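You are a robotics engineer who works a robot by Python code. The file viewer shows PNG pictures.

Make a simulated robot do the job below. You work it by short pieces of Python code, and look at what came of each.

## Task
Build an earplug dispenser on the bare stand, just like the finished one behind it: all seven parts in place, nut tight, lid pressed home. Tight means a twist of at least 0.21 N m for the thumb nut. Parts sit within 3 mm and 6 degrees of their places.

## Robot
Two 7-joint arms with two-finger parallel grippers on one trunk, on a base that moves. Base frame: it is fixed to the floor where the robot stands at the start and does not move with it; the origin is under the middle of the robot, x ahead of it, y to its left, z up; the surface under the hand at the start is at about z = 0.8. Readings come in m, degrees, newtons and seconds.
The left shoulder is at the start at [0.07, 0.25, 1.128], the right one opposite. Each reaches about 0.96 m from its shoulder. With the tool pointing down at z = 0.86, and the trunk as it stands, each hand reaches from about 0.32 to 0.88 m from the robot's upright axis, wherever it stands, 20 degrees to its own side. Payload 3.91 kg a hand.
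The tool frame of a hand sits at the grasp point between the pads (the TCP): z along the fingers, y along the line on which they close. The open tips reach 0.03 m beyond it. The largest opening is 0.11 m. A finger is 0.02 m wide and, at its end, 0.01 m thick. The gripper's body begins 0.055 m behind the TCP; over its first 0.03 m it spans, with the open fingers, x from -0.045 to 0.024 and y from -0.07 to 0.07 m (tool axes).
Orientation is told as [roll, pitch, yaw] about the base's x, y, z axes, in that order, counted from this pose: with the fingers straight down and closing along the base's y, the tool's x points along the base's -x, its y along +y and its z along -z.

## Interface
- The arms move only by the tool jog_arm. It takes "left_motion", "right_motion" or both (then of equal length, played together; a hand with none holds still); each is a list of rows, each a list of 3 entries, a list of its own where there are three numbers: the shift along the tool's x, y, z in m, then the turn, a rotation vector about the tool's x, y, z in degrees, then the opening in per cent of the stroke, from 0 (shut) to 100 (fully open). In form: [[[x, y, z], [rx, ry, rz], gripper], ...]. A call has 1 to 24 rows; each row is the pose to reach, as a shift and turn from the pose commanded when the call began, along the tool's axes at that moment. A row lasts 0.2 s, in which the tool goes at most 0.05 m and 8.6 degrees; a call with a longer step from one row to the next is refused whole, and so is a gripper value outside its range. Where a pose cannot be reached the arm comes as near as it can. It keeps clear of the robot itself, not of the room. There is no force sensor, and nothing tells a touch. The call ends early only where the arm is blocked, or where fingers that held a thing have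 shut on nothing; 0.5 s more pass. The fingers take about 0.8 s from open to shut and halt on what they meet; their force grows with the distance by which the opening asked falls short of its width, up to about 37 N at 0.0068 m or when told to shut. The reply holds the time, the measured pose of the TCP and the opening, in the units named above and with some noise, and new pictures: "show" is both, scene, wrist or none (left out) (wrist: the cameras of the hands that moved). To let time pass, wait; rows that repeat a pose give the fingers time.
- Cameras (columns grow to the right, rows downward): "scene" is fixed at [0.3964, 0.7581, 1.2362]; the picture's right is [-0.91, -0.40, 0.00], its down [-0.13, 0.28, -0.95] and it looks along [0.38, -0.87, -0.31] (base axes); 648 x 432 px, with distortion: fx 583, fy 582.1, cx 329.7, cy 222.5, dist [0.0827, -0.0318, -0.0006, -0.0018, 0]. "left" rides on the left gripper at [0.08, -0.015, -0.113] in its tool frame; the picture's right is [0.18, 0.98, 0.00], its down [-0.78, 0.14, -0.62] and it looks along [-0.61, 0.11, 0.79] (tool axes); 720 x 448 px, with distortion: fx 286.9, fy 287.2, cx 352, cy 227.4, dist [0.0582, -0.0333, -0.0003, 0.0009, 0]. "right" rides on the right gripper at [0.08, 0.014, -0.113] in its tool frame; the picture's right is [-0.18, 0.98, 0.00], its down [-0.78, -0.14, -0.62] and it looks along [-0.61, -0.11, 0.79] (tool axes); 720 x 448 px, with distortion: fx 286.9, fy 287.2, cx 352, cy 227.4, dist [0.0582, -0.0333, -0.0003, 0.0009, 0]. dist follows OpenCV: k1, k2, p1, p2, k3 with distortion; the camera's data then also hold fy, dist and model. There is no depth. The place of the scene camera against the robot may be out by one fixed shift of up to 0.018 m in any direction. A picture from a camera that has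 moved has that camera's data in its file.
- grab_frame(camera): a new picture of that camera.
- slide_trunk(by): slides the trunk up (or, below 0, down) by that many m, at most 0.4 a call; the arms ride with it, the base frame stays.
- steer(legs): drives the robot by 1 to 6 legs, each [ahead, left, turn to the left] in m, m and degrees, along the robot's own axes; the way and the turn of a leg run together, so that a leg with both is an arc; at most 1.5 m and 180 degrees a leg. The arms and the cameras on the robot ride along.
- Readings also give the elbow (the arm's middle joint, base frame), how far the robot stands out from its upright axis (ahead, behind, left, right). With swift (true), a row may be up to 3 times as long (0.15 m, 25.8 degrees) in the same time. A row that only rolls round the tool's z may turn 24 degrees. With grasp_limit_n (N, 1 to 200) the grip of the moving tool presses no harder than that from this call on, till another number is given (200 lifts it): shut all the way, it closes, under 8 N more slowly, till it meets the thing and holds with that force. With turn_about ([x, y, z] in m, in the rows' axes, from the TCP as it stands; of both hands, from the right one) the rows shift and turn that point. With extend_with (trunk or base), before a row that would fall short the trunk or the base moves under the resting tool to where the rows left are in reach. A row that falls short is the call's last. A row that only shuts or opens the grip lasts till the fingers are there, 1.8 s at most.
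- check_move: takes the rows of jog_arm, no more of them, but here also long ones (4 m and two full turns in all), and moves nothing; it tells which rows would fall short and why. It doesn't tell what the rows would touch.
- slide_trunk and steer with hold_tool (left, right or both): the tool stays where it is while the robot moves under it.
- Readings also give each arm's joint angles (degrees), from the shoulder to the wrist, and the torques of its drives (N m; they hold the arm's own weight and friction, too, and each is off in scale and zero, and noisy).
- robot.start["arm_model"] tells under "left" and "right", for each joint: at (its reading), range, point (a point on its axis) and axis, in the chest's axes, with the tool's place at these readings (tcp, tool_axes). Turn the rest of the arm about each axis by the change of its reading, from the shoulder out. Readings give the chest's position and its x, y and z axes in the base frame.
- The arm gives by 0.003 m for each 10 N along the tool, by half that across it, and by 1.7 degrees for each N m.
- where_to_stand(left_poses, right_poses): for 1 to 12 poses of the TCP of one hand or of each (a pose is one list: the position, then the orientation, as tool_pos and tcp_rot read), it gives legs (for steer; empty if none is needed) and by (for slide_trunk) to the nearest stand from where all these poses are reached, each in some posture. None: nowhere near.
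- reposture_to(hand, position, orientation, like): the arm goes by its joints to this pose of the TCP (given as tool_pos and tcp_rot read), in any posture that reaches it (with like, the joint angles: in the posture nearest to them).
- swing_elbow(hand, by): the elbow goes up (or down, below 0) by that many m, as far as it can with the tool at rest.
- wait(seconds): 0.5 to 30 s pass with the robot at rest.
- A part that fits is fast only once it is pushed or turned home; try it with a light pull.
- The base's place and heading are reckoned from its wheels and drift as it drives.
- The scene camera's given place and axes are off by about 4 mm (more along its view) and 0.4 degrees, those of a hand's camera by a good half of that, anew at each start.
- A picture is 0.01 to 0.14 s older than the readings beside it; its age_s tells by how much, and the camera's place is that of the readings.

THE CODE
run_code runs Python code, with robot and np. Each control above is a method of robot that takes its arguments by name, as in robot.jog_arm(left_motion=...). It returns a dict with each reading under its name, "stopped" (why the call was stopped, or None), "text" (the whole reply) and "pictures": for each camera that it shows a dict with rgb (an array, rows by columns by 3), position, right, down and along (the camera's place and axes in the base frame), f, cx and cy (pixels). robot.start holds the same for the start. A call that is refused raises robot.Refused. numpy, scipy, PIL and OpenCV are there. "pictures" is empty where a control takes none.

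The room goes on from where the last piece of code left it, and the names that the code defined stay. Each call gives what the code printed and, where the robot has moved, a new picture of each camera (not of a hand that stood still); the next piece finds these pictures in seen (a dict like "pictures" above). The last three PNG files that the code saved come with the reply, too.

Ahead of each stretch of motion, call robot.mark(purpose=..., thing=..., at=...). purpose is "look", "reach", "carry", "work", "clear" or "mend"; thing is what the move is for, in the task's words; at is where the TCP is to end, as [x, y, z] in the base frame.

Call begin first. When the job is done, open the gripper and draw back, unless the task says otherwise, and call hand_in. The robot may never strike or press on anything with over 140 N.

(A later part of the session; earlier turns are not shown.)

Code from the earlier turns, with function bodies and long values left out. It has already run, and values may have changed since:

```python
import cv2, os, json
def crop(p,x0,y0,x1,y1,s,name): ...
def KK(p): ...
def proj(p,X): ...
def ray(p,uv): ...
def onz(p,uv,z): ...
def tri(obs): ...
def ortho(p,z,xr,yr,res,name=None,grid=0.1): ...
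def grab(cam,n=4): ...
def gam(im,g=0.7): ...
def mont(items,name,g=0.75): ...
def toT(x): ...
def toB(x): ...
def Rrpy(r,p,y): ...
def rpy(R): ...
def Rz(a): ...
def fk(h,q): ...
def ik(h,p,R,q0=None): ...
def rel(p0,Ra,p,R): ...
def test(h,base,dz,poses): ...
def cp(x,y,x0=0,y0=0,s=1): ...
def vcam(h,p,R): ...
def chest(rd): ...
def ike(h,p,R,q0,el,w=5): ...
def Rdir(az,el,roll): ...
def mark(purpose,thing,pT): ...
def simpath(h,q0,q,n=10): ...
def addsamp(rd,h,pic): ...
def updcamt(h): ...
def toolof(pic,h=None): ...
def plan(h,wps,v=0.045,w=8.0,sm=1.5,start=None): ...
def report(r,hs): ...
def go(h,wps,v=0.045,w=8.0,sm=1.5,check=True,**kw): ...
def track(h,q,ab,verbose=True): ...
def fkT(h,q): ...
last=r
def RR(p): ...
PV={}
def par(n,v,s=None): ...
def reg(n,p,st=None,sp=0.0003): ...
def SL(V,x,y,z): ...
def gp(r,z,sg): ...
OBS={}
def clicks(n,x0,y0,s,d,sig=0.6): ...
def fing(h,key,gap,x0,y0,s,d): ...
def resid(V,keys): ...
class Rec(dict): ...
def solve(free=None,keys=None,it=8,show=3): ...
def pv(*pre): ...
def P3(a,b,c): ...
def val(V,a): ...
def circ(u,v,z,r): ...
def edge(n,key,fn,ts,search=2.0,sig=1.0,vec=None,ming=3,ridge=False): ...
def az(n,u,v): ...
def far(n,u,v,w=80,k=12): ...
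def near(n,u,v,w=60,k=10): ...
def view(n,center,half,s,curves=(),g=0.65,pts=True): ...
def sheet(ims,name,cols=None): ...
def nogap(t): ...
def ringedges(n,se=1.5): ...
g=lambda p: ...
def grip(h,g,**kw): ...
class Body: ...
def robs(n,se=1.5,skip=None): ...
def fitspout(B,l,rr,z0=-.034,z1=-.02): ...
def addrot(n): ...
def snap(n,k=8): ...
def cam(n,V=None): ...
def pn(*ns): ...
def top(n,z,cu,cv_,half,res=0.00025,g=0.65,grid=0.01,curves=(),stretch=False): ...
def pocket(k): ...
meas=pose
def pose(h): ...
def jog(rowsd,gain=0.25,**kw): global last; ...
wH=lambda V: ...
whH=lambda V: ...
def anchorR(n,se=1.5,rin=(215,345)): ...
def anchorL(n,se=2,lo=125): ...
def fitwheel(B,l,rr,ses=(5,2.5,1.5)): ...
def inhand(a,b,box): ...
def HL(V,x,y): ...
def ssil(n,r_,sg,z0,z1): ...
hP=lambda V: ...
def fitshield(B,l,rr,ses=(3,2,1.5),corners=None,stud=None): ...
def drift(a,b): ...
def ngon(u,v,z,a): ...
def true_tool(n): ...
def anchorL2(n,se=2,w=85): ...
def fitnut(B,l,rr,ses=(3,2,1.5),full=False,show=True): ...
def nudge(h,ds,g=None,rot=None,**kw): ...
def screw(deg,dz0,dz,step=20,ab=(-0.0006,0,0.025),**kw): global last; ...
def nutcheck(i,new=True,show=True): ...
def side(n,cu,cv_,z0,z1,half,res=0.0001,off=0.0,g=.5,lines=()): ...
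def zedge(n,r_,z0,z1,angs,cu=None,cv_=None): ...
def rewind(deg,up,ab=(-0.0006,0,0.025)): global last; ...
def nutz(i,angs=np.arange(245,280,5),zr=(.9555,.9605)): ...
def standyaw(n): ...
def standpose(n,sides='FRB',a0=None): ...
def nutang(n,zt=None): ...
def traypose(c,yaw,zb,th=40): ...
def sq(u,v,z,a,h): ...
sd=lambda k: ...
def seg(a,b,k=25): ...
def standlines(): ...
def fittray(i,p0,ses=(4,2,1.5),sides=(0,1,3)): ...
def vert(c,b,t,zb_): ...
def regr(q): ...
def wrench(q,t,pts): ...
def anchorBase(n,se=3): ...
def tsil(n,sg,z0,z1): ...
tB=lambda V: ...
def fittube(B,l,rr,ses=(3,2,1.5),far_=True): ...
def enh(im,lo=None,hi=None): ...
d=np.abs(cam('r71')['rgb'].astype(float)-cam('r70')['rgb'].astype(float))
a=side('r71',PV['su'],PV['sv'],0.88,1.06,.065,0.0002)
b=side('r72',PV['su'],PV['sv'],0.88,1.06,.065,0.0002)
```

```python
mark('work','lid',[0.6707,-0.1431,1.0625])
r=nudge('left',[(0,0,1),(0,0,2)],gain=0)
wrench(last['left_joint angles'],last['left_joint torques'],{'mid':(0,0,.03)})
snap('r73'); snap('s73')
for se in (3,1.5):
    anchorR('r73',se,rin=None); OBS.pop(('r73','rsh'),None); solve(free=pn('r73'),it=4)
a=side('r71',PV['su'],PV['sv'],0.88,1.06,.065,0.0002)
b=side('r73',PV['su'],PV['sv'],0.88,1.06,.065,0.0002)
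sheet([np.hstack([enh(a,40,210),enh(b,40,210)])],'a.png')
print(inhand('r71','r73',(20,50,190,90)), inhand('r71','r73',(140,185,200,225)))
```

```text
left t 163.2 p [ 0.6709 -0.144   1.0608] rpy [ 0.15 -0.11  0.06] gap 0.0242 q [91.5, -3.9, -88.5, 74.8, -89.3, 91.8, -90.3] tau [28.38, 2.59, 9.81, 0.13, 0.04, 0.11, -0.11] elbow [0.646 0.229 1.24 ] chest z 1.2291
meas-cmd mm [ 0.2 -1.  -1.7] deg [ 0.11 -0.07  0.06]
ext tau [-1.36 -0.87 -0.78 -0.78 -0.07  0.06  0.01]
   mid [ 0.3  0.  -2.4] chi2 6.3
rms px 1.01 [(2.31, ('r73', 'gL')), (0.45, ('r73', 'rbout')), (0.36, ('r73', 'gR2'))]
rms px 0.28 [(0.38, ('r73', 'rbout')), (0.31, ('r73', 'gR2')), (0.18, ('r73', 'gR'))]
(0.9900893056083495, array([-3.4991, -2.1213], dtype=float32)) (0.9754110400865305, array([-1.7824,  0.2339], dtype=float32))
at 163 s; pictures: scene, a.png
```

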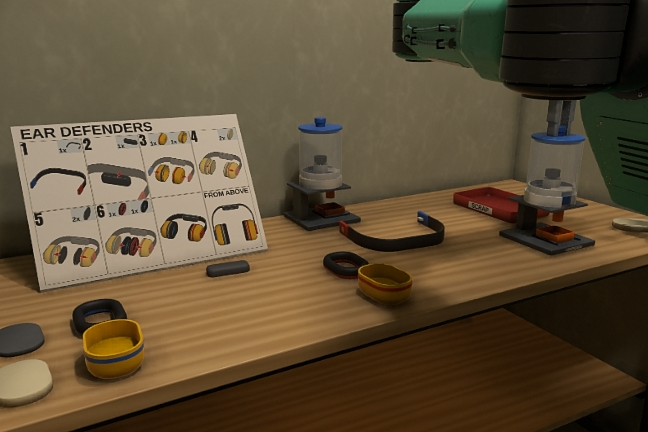

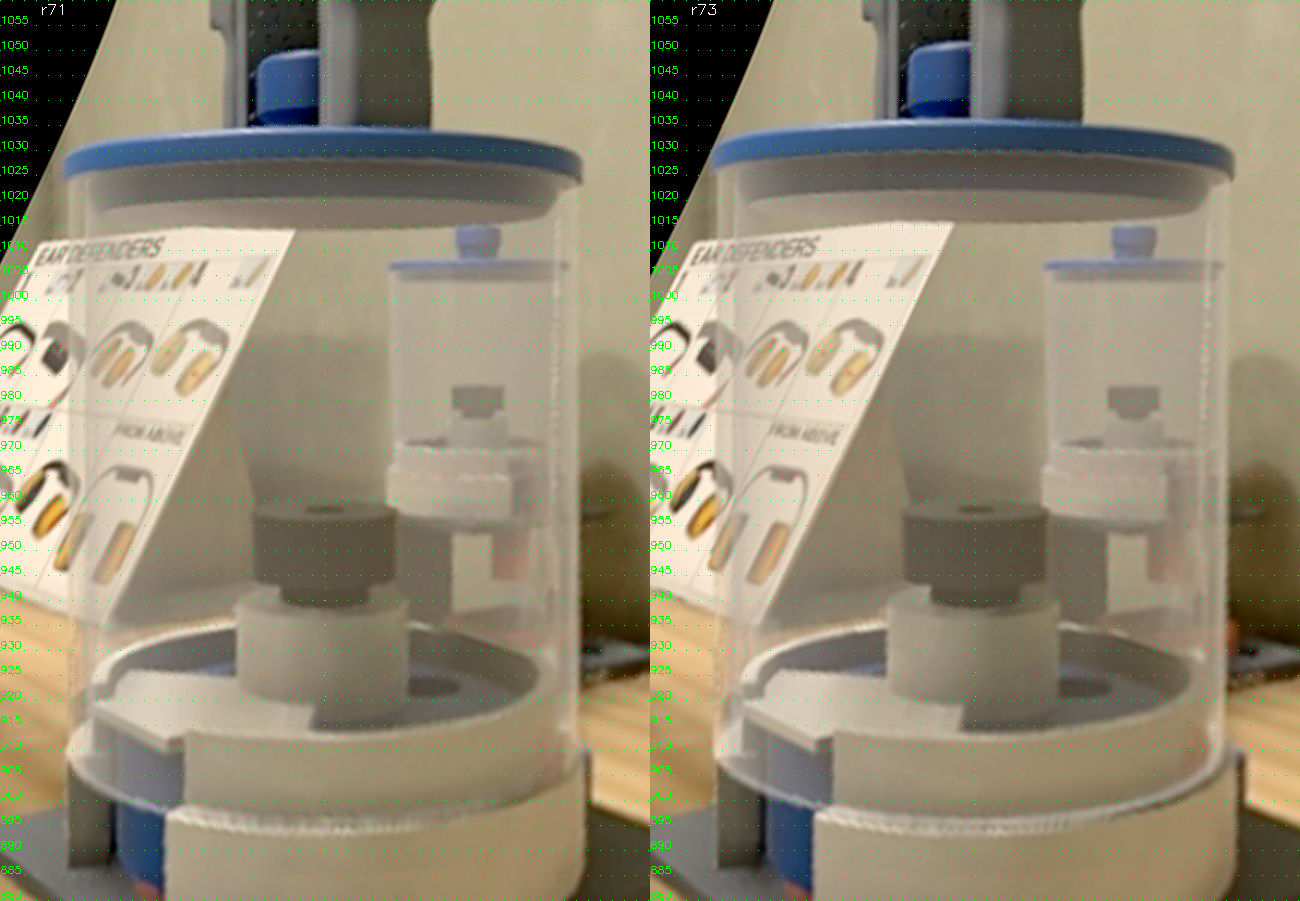

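```python
ims=[]
for n in ('r69','r71','r73'):
    ims.append(np.hstack([enh(side(n,PV['su'],PV['sv'],1.015,1.04,.03,0.0001),40,200),enh(side(n,PV['su'],PV['sv'],0.887,0.912,.03,0.0001),90,220)[:250]]) if False else None)
rows=[]
for n in ('r69','r71','r73'):
    a=enh(side(n,PV['su'],PV['sv'],1.015,1.04,.03,0.0001),40,200)[:248]; b=enh(side(n,PV['su'],PV['sv'],0.887,0.912,.045,0.0001),90,220)[:248]
    rows.append(np.hstack([a,b]))
sheet([np.vstack(rows)],'a.png')
```

```text
at 163 s; pictures: a.png
```

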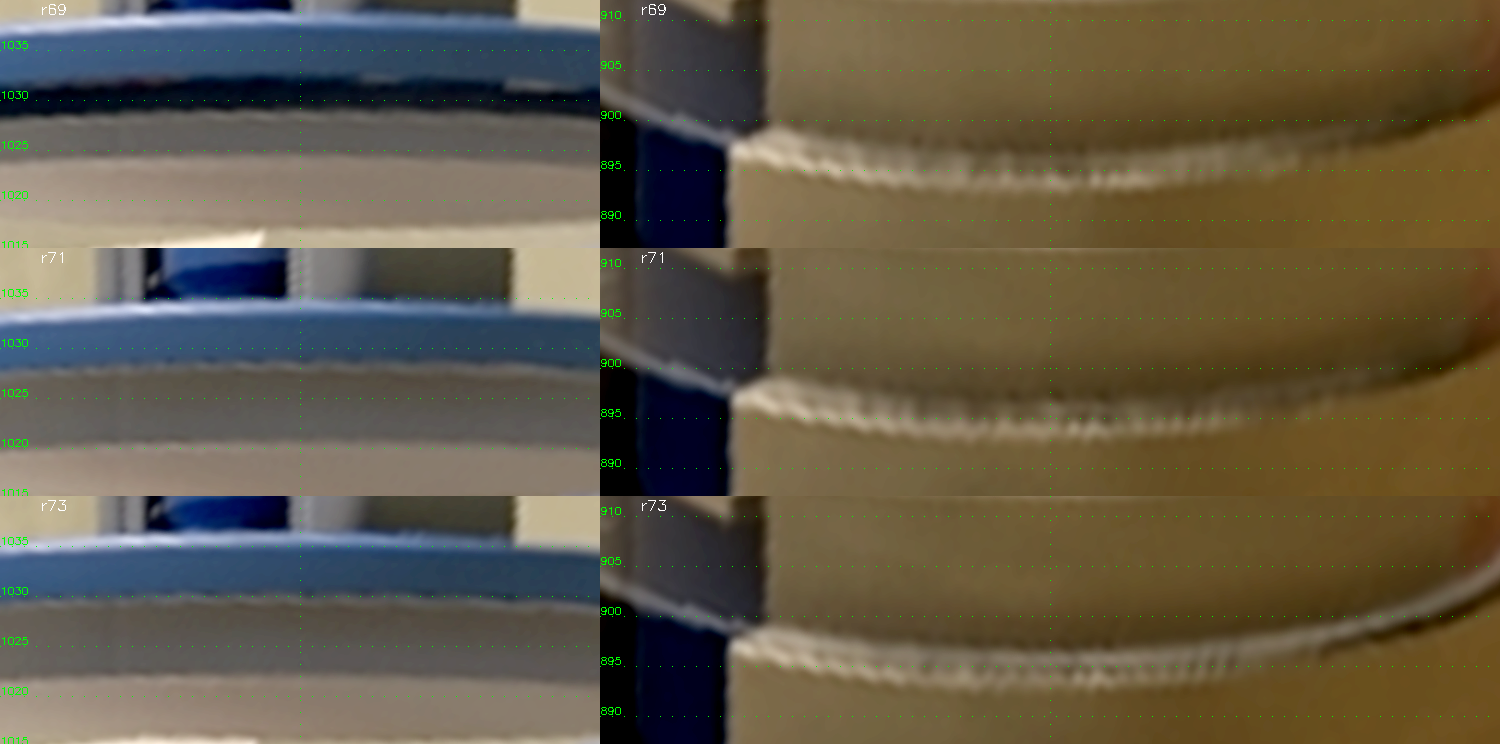

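```python
mark('work','lid',[0.6707,-0.1431,1.058])
r=nudge('left',[(0,0,-3),(0,0,-7),(0,0,-10),(0,0,-11),(0,0,-8),(0,0,-4.5)],gain=0)
wrench(last['left_joint angles'],last['left_joint torques'],{'mid':(0,0,.03)})
snap('r74')
for se in (3,1.5):
    anchorR('r74',se,rin=None); solve(free=pn('r74'),it=4)
rows=[]
for n in ('r71','r74'):
    a=enh(side(n,PV['su'],PV['sv'],1.015,1.04,.03,0.0001),40,200)[:248]; b=enh(side(n,PV['su'],PV['sv'],0.887,0.912,.045,0.0001),90,220)[:248]
    rows.append(np.hstack([a,b]))
sheet([np.vstack(rows)],'a.png')
```

```text
left t 164.7 p [ 0.6717 -0.1429  1.0588] rpy [ 0.12 -0.11  0.17] gap 0.0242 q [91.3, -4.0, -88.6, 74.4, -89.4, 91.6, -90.6] tau [24.46, 0.26, 6.05, -1.25, -0.05, -0.28, -0.09] elbow [0.648 0.226 1.24 ] chest z 1.229
meas-cmd mm [1.  0.2 0.8] deg [ 0.09 -0.07  0.17]
ext tau [ 2.61  1.42  2.97  0.62  0.02  0.45 -0.01]
   mid [-0.4  2.   7.5] chi2 8.3
rms px 1.17 [(1.88, ('r74', 'deckL')), (1.83, ('r74', 'gL')), (1.35, ('r74', 'rsh'))]
rms px 0.23 [(0.33, ('r74', 'rsh')), (0.26, ('r74', 'gR2')), (0.23, ('r74', 'rbout'))]
at 165 s; pictures: scene, a.png
```

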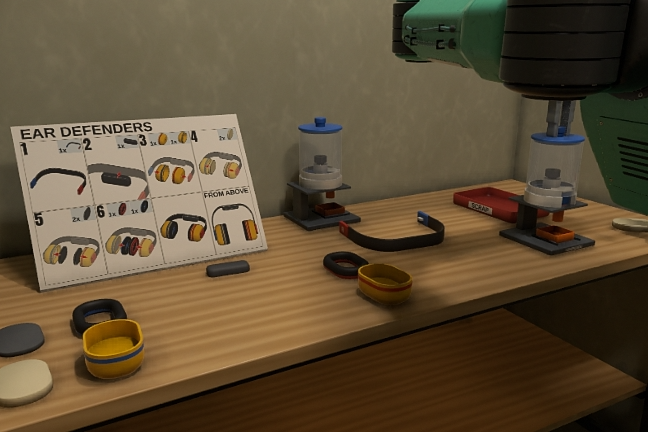

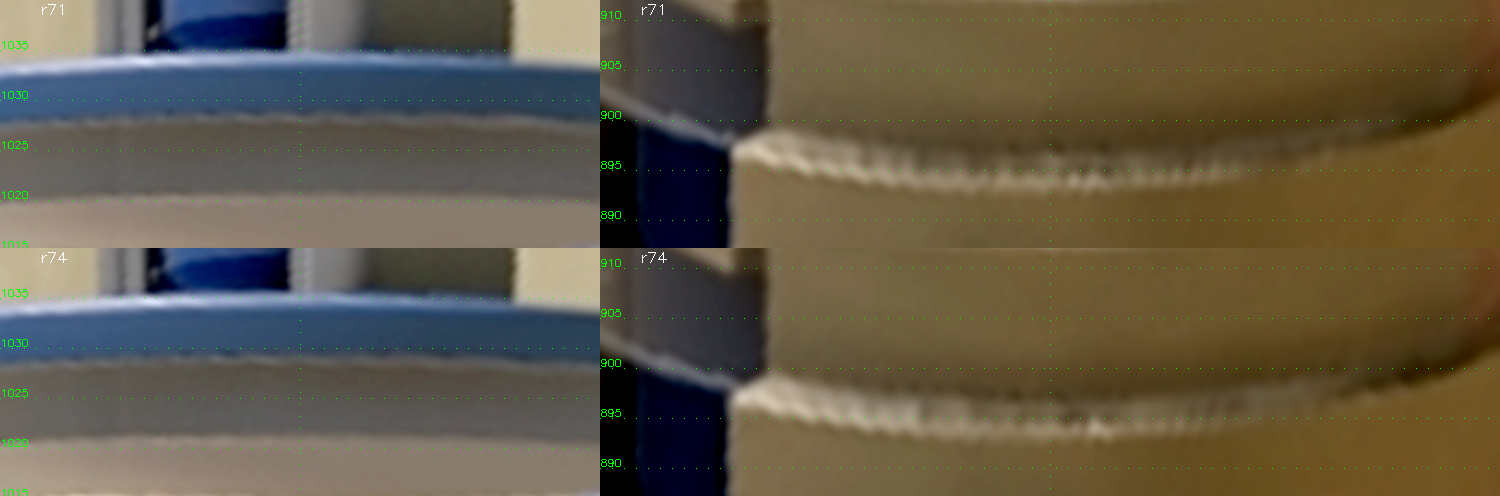

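```python
p,R=pose('left')
end=np.array([0.62,0.03,1.15])
mark('clear','lid',end)
grip('left',50)
go('left',[(p+[0,0,0.05],None,75,0.03),(np.array([0.655,-0.09,1.14]),None,100),(end,None,100)])
snap('r75'); snap('s75'); snap('l75')
for se in (3,1.5):
    anchorR('r75',se,rin=None); solve(free=pn('r75'),it=4)
a=side('r71',PV['su'],PV['sv'],0.88,1.06,.065,0.0002)
b=side('r75',PV['su'],PV['sv'],0.88,1.06,.065,0.0002)
sheet([np.hstack([enh(a,40,210),enh(b,40,210)])],'a.png')
a=side('s75',PV['su'],PV['sv'],0.77,1.07,.11,0.0004)
b=side('s75',1.036,0.212,0.77,1.07,.11,0.0004)
sheet([np.hstack([a,b])],'b.png')
```

```text
left t 165.2 p [ 0.6711 -0.1422  1.0585] rpy [-0.06 -0.07  0.19] gap 0.055 q [91.2, -3.8, -88.6, 74.7, -89.4, 91.5, -90.4] tau [23.66, 1.24, 7.18, -0.84, -0.09, -0.05, -0.21] elbow [0.647 0.23  1.238] chest z 1.2291
meas-cmd mm [0.4 0.8 0.5] deg [-0.09 -0.02  0.18]
left t 167.3 p [0.6194 0.03   1.1474] rpy [ 0.01 -0.11  0.23] gap 0.1101 q [97.6, 20.1, -81.8, 107.5, -80.0, 98.1, -80.3] tau [24.59, 1.89, 8.33, -1.77, 0.05, 0.26, -0.1] elbow [0.657 0.394 1.283] chest z 1.2289
meas-cmd mm [-0.6  0.  -2.6] deg [-0.   -0.06  0.18]
rms px 1.04 [(1.77, ('r75', 'gL')), (1.62, ('r75', 'rsh')), (0.31, ('r75', 'rbout'))]
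rms px 0.30 [(0.48, ('r75', 'rsh')), (0.28, ('r75', 'gR2')), (0.26, ('r75', 'deckL'))]
at 167 s; pictures: scene, left, a.png, b.png
```

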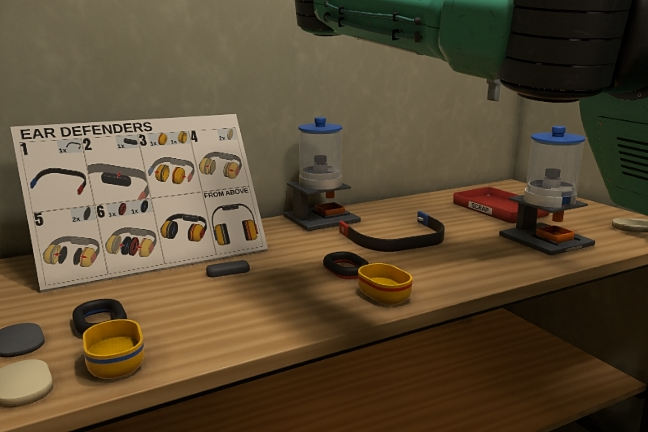

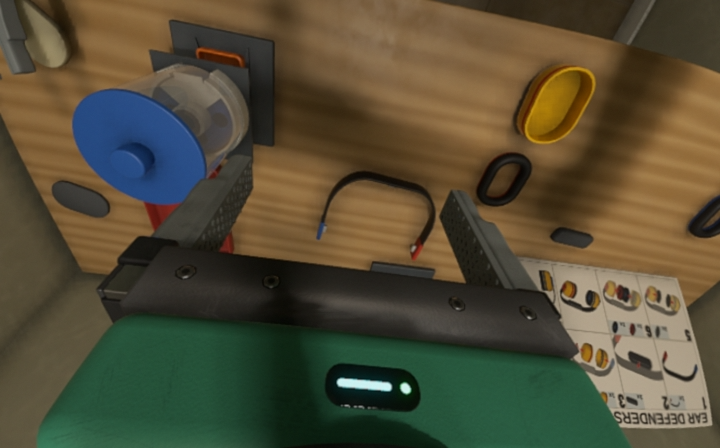

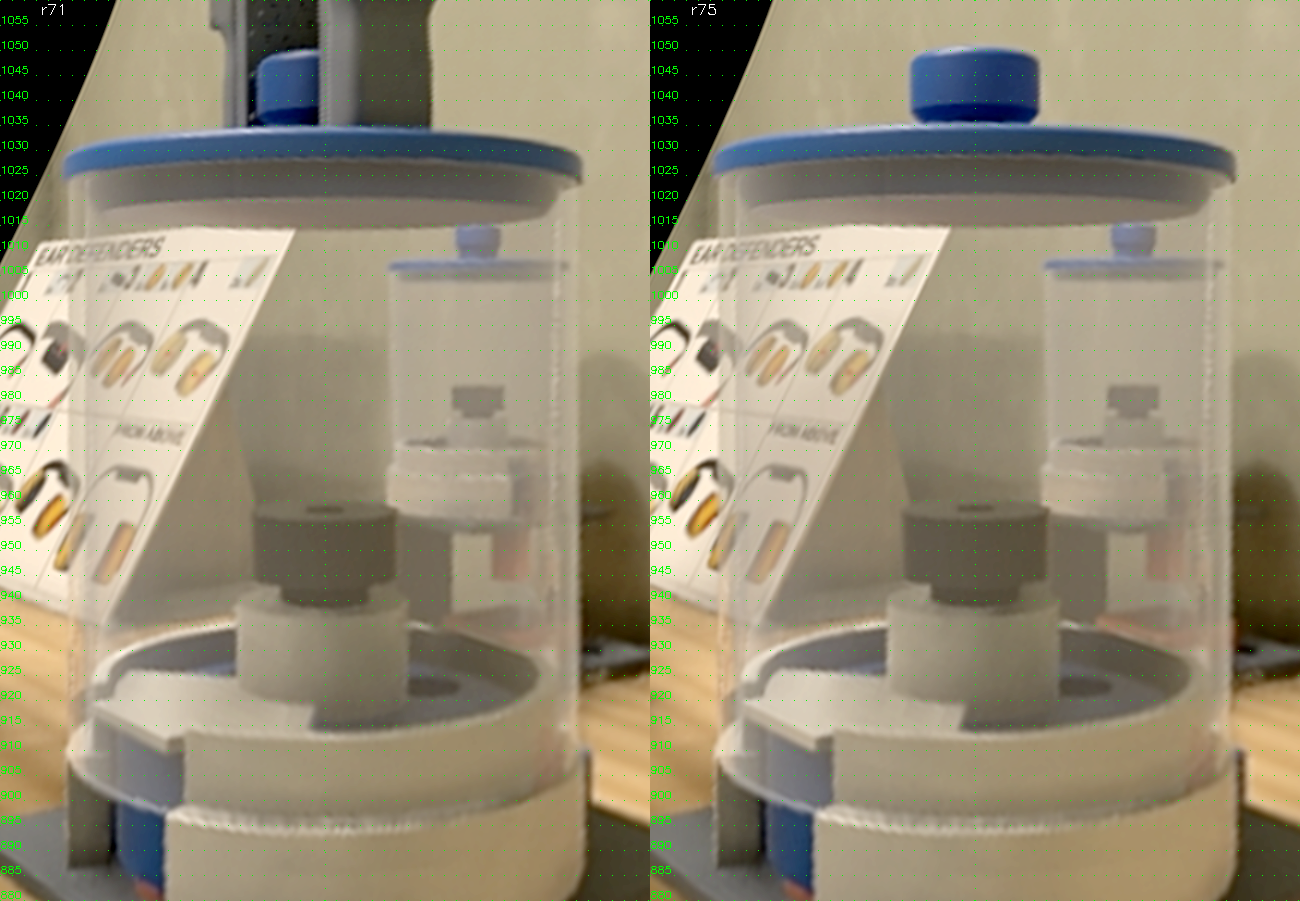

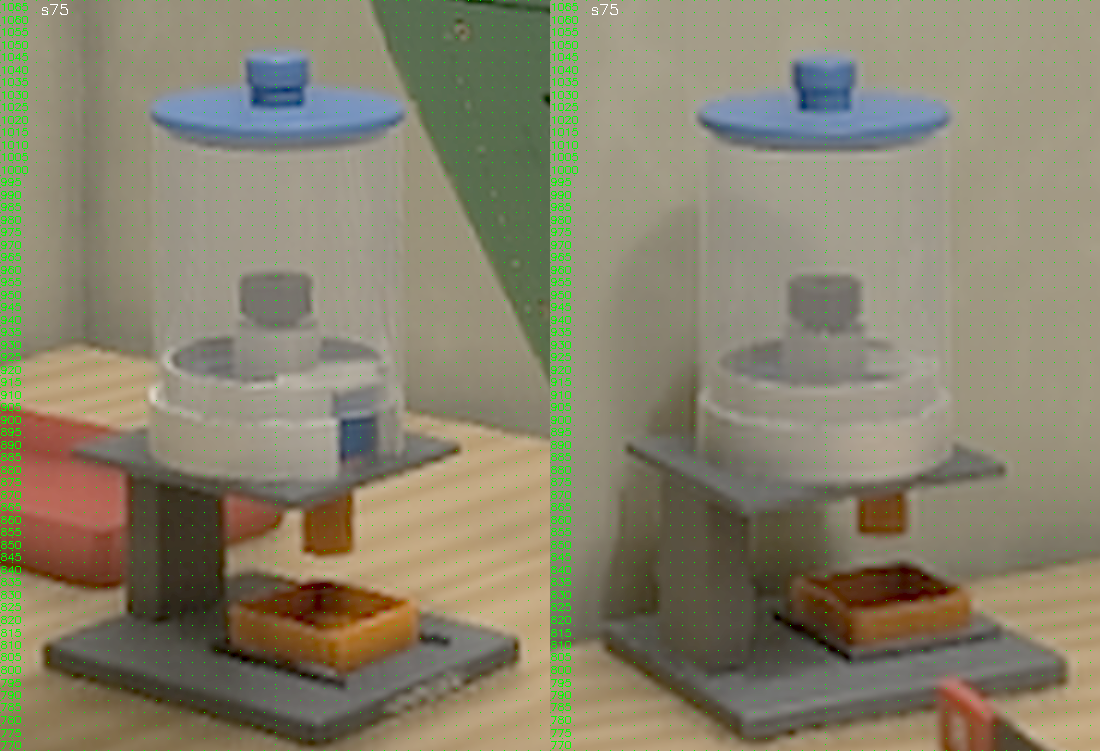

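```python
s0=robot.start['pictures']['scene']['rgb']; s1=cam('s75')['rgb']
sheet([np.vstack([cv2.resize(gam(s0,.65)[90:],None,fx=2,fy=2,interpolation=cv2.INTER_CUBIC),cv2.resize(gam(s1,.65)[90:],None,fx=2,fy=2,interpolation=cv2.INTER_CUBIC)])],'a.png')
sheet([cv2.resize(gam(cam('r75')['rgb'],.7),None,fx=1.5,fy=1.5)],'b.png')
print(last['text'])
print(pose('right'),meas('right'))
print({k:toT(np.array(v)) for k,v in last.items() if 'elbow' in k})
```

```text
t: 167.3
left_tool_pos: [0.5109, -0.3543, 1.1473]
left_tcp_rot: [0.1, 0.0, -37.3]
left_finger_gap: 0.1101
left_joint angles: [97.6, 20.1, -81.8, 107.5, -80.0, 98.1, -80.3]
left_joint torques: [24.59, 1.89, 8.33, -1.77, 0.05, 0.26, -0.1]
left_elbow: [0.7607, -0.0876, 1.2833]
right_tool_pos: [0.3012, -0.6388, 0.9399]
right_tcp_rot: [179.7, 79.8, -21.8]
right_finger_gap: 0.0328
right_joint angles: [-10.4, 18.4, 12.9, 108.3, -67.4, 32.3, -86.0]
right_joint torques: [6.16, 7.44, 3.68, 8.95, 0.49, 0.04, 0.0]
right_elbow: [-0.0828, -0.2646, 0.8519]
left joints allow a turn about the tool's z of: [90.0, -300.0]
trunk travel left (down, up): [-0.664, 0.276]
robot x, y, heading: [0.1886, 0.0038, -48.3]
stands out: [0.594, 0.29, 0.434, 0.479]
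chest position: [0.1896, -0.0014, 1.2289]
chest axes: [[0.6644, -0.7474, -0.0031], [0.7474, 0.6644, 0.0009], [0.0013, -0.0029, 1.0]]
(array([ 0.6273, -0.3232,  0.9382]), array([[-0.1722,  0.2762,  0.9456],
       [-0.047 , -0.9611,  0.2722],
       [ 0.9839,  0.0024,  0.1785]])) (array([ 0.6254, -0.3233,  0.9375]), array([[-0.1726,  0.2775,  0.9451],
       [-0.0504, -0.9607,  0.2729],
       [ 0.9837, -0.0005,  0.1798]]))
{'left_elbow': array([0.6568, 0.3936, 1.2833]), 'right_elbow': array([ 0.0954, -0.2603,  0.8519])}
at 167 s; pictures: a.png, b.png
```

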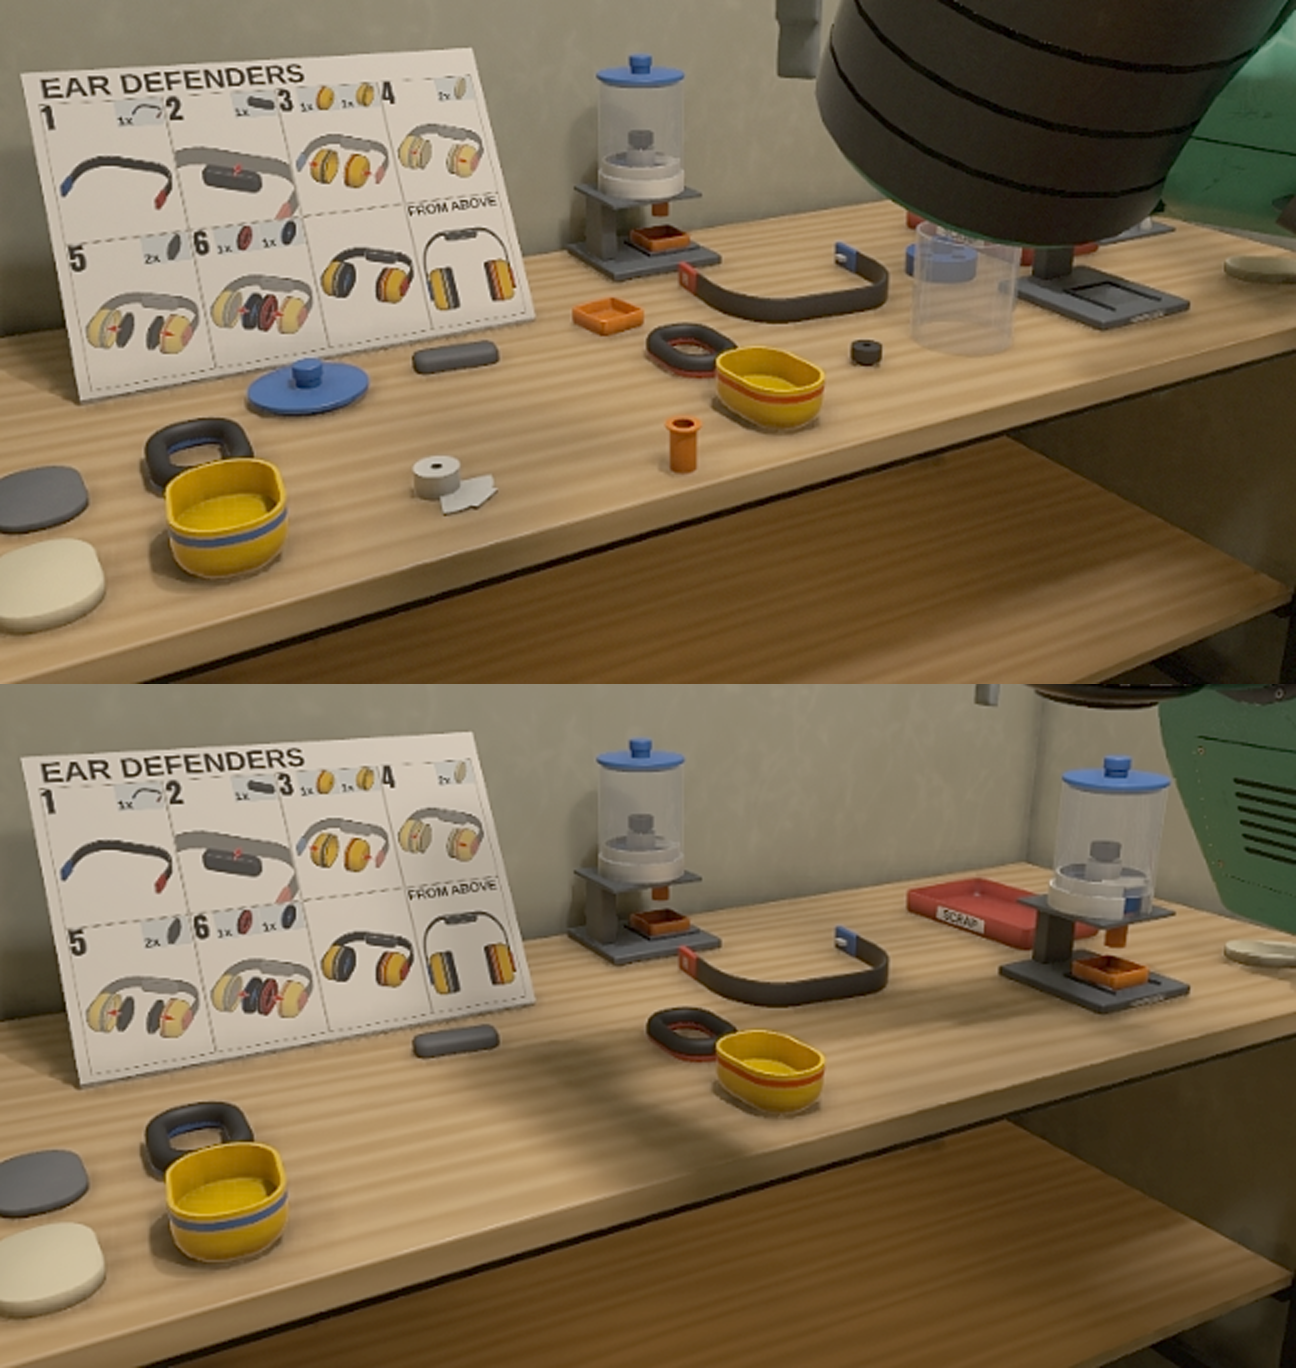

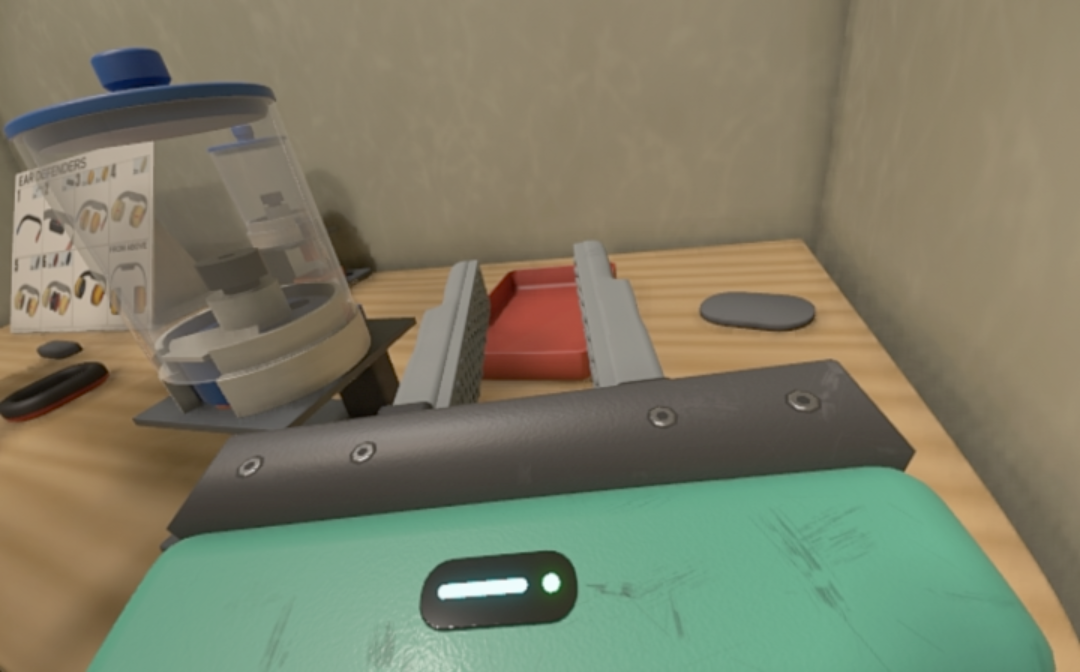

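Request:
hand_in()

```text
Handed in.
```

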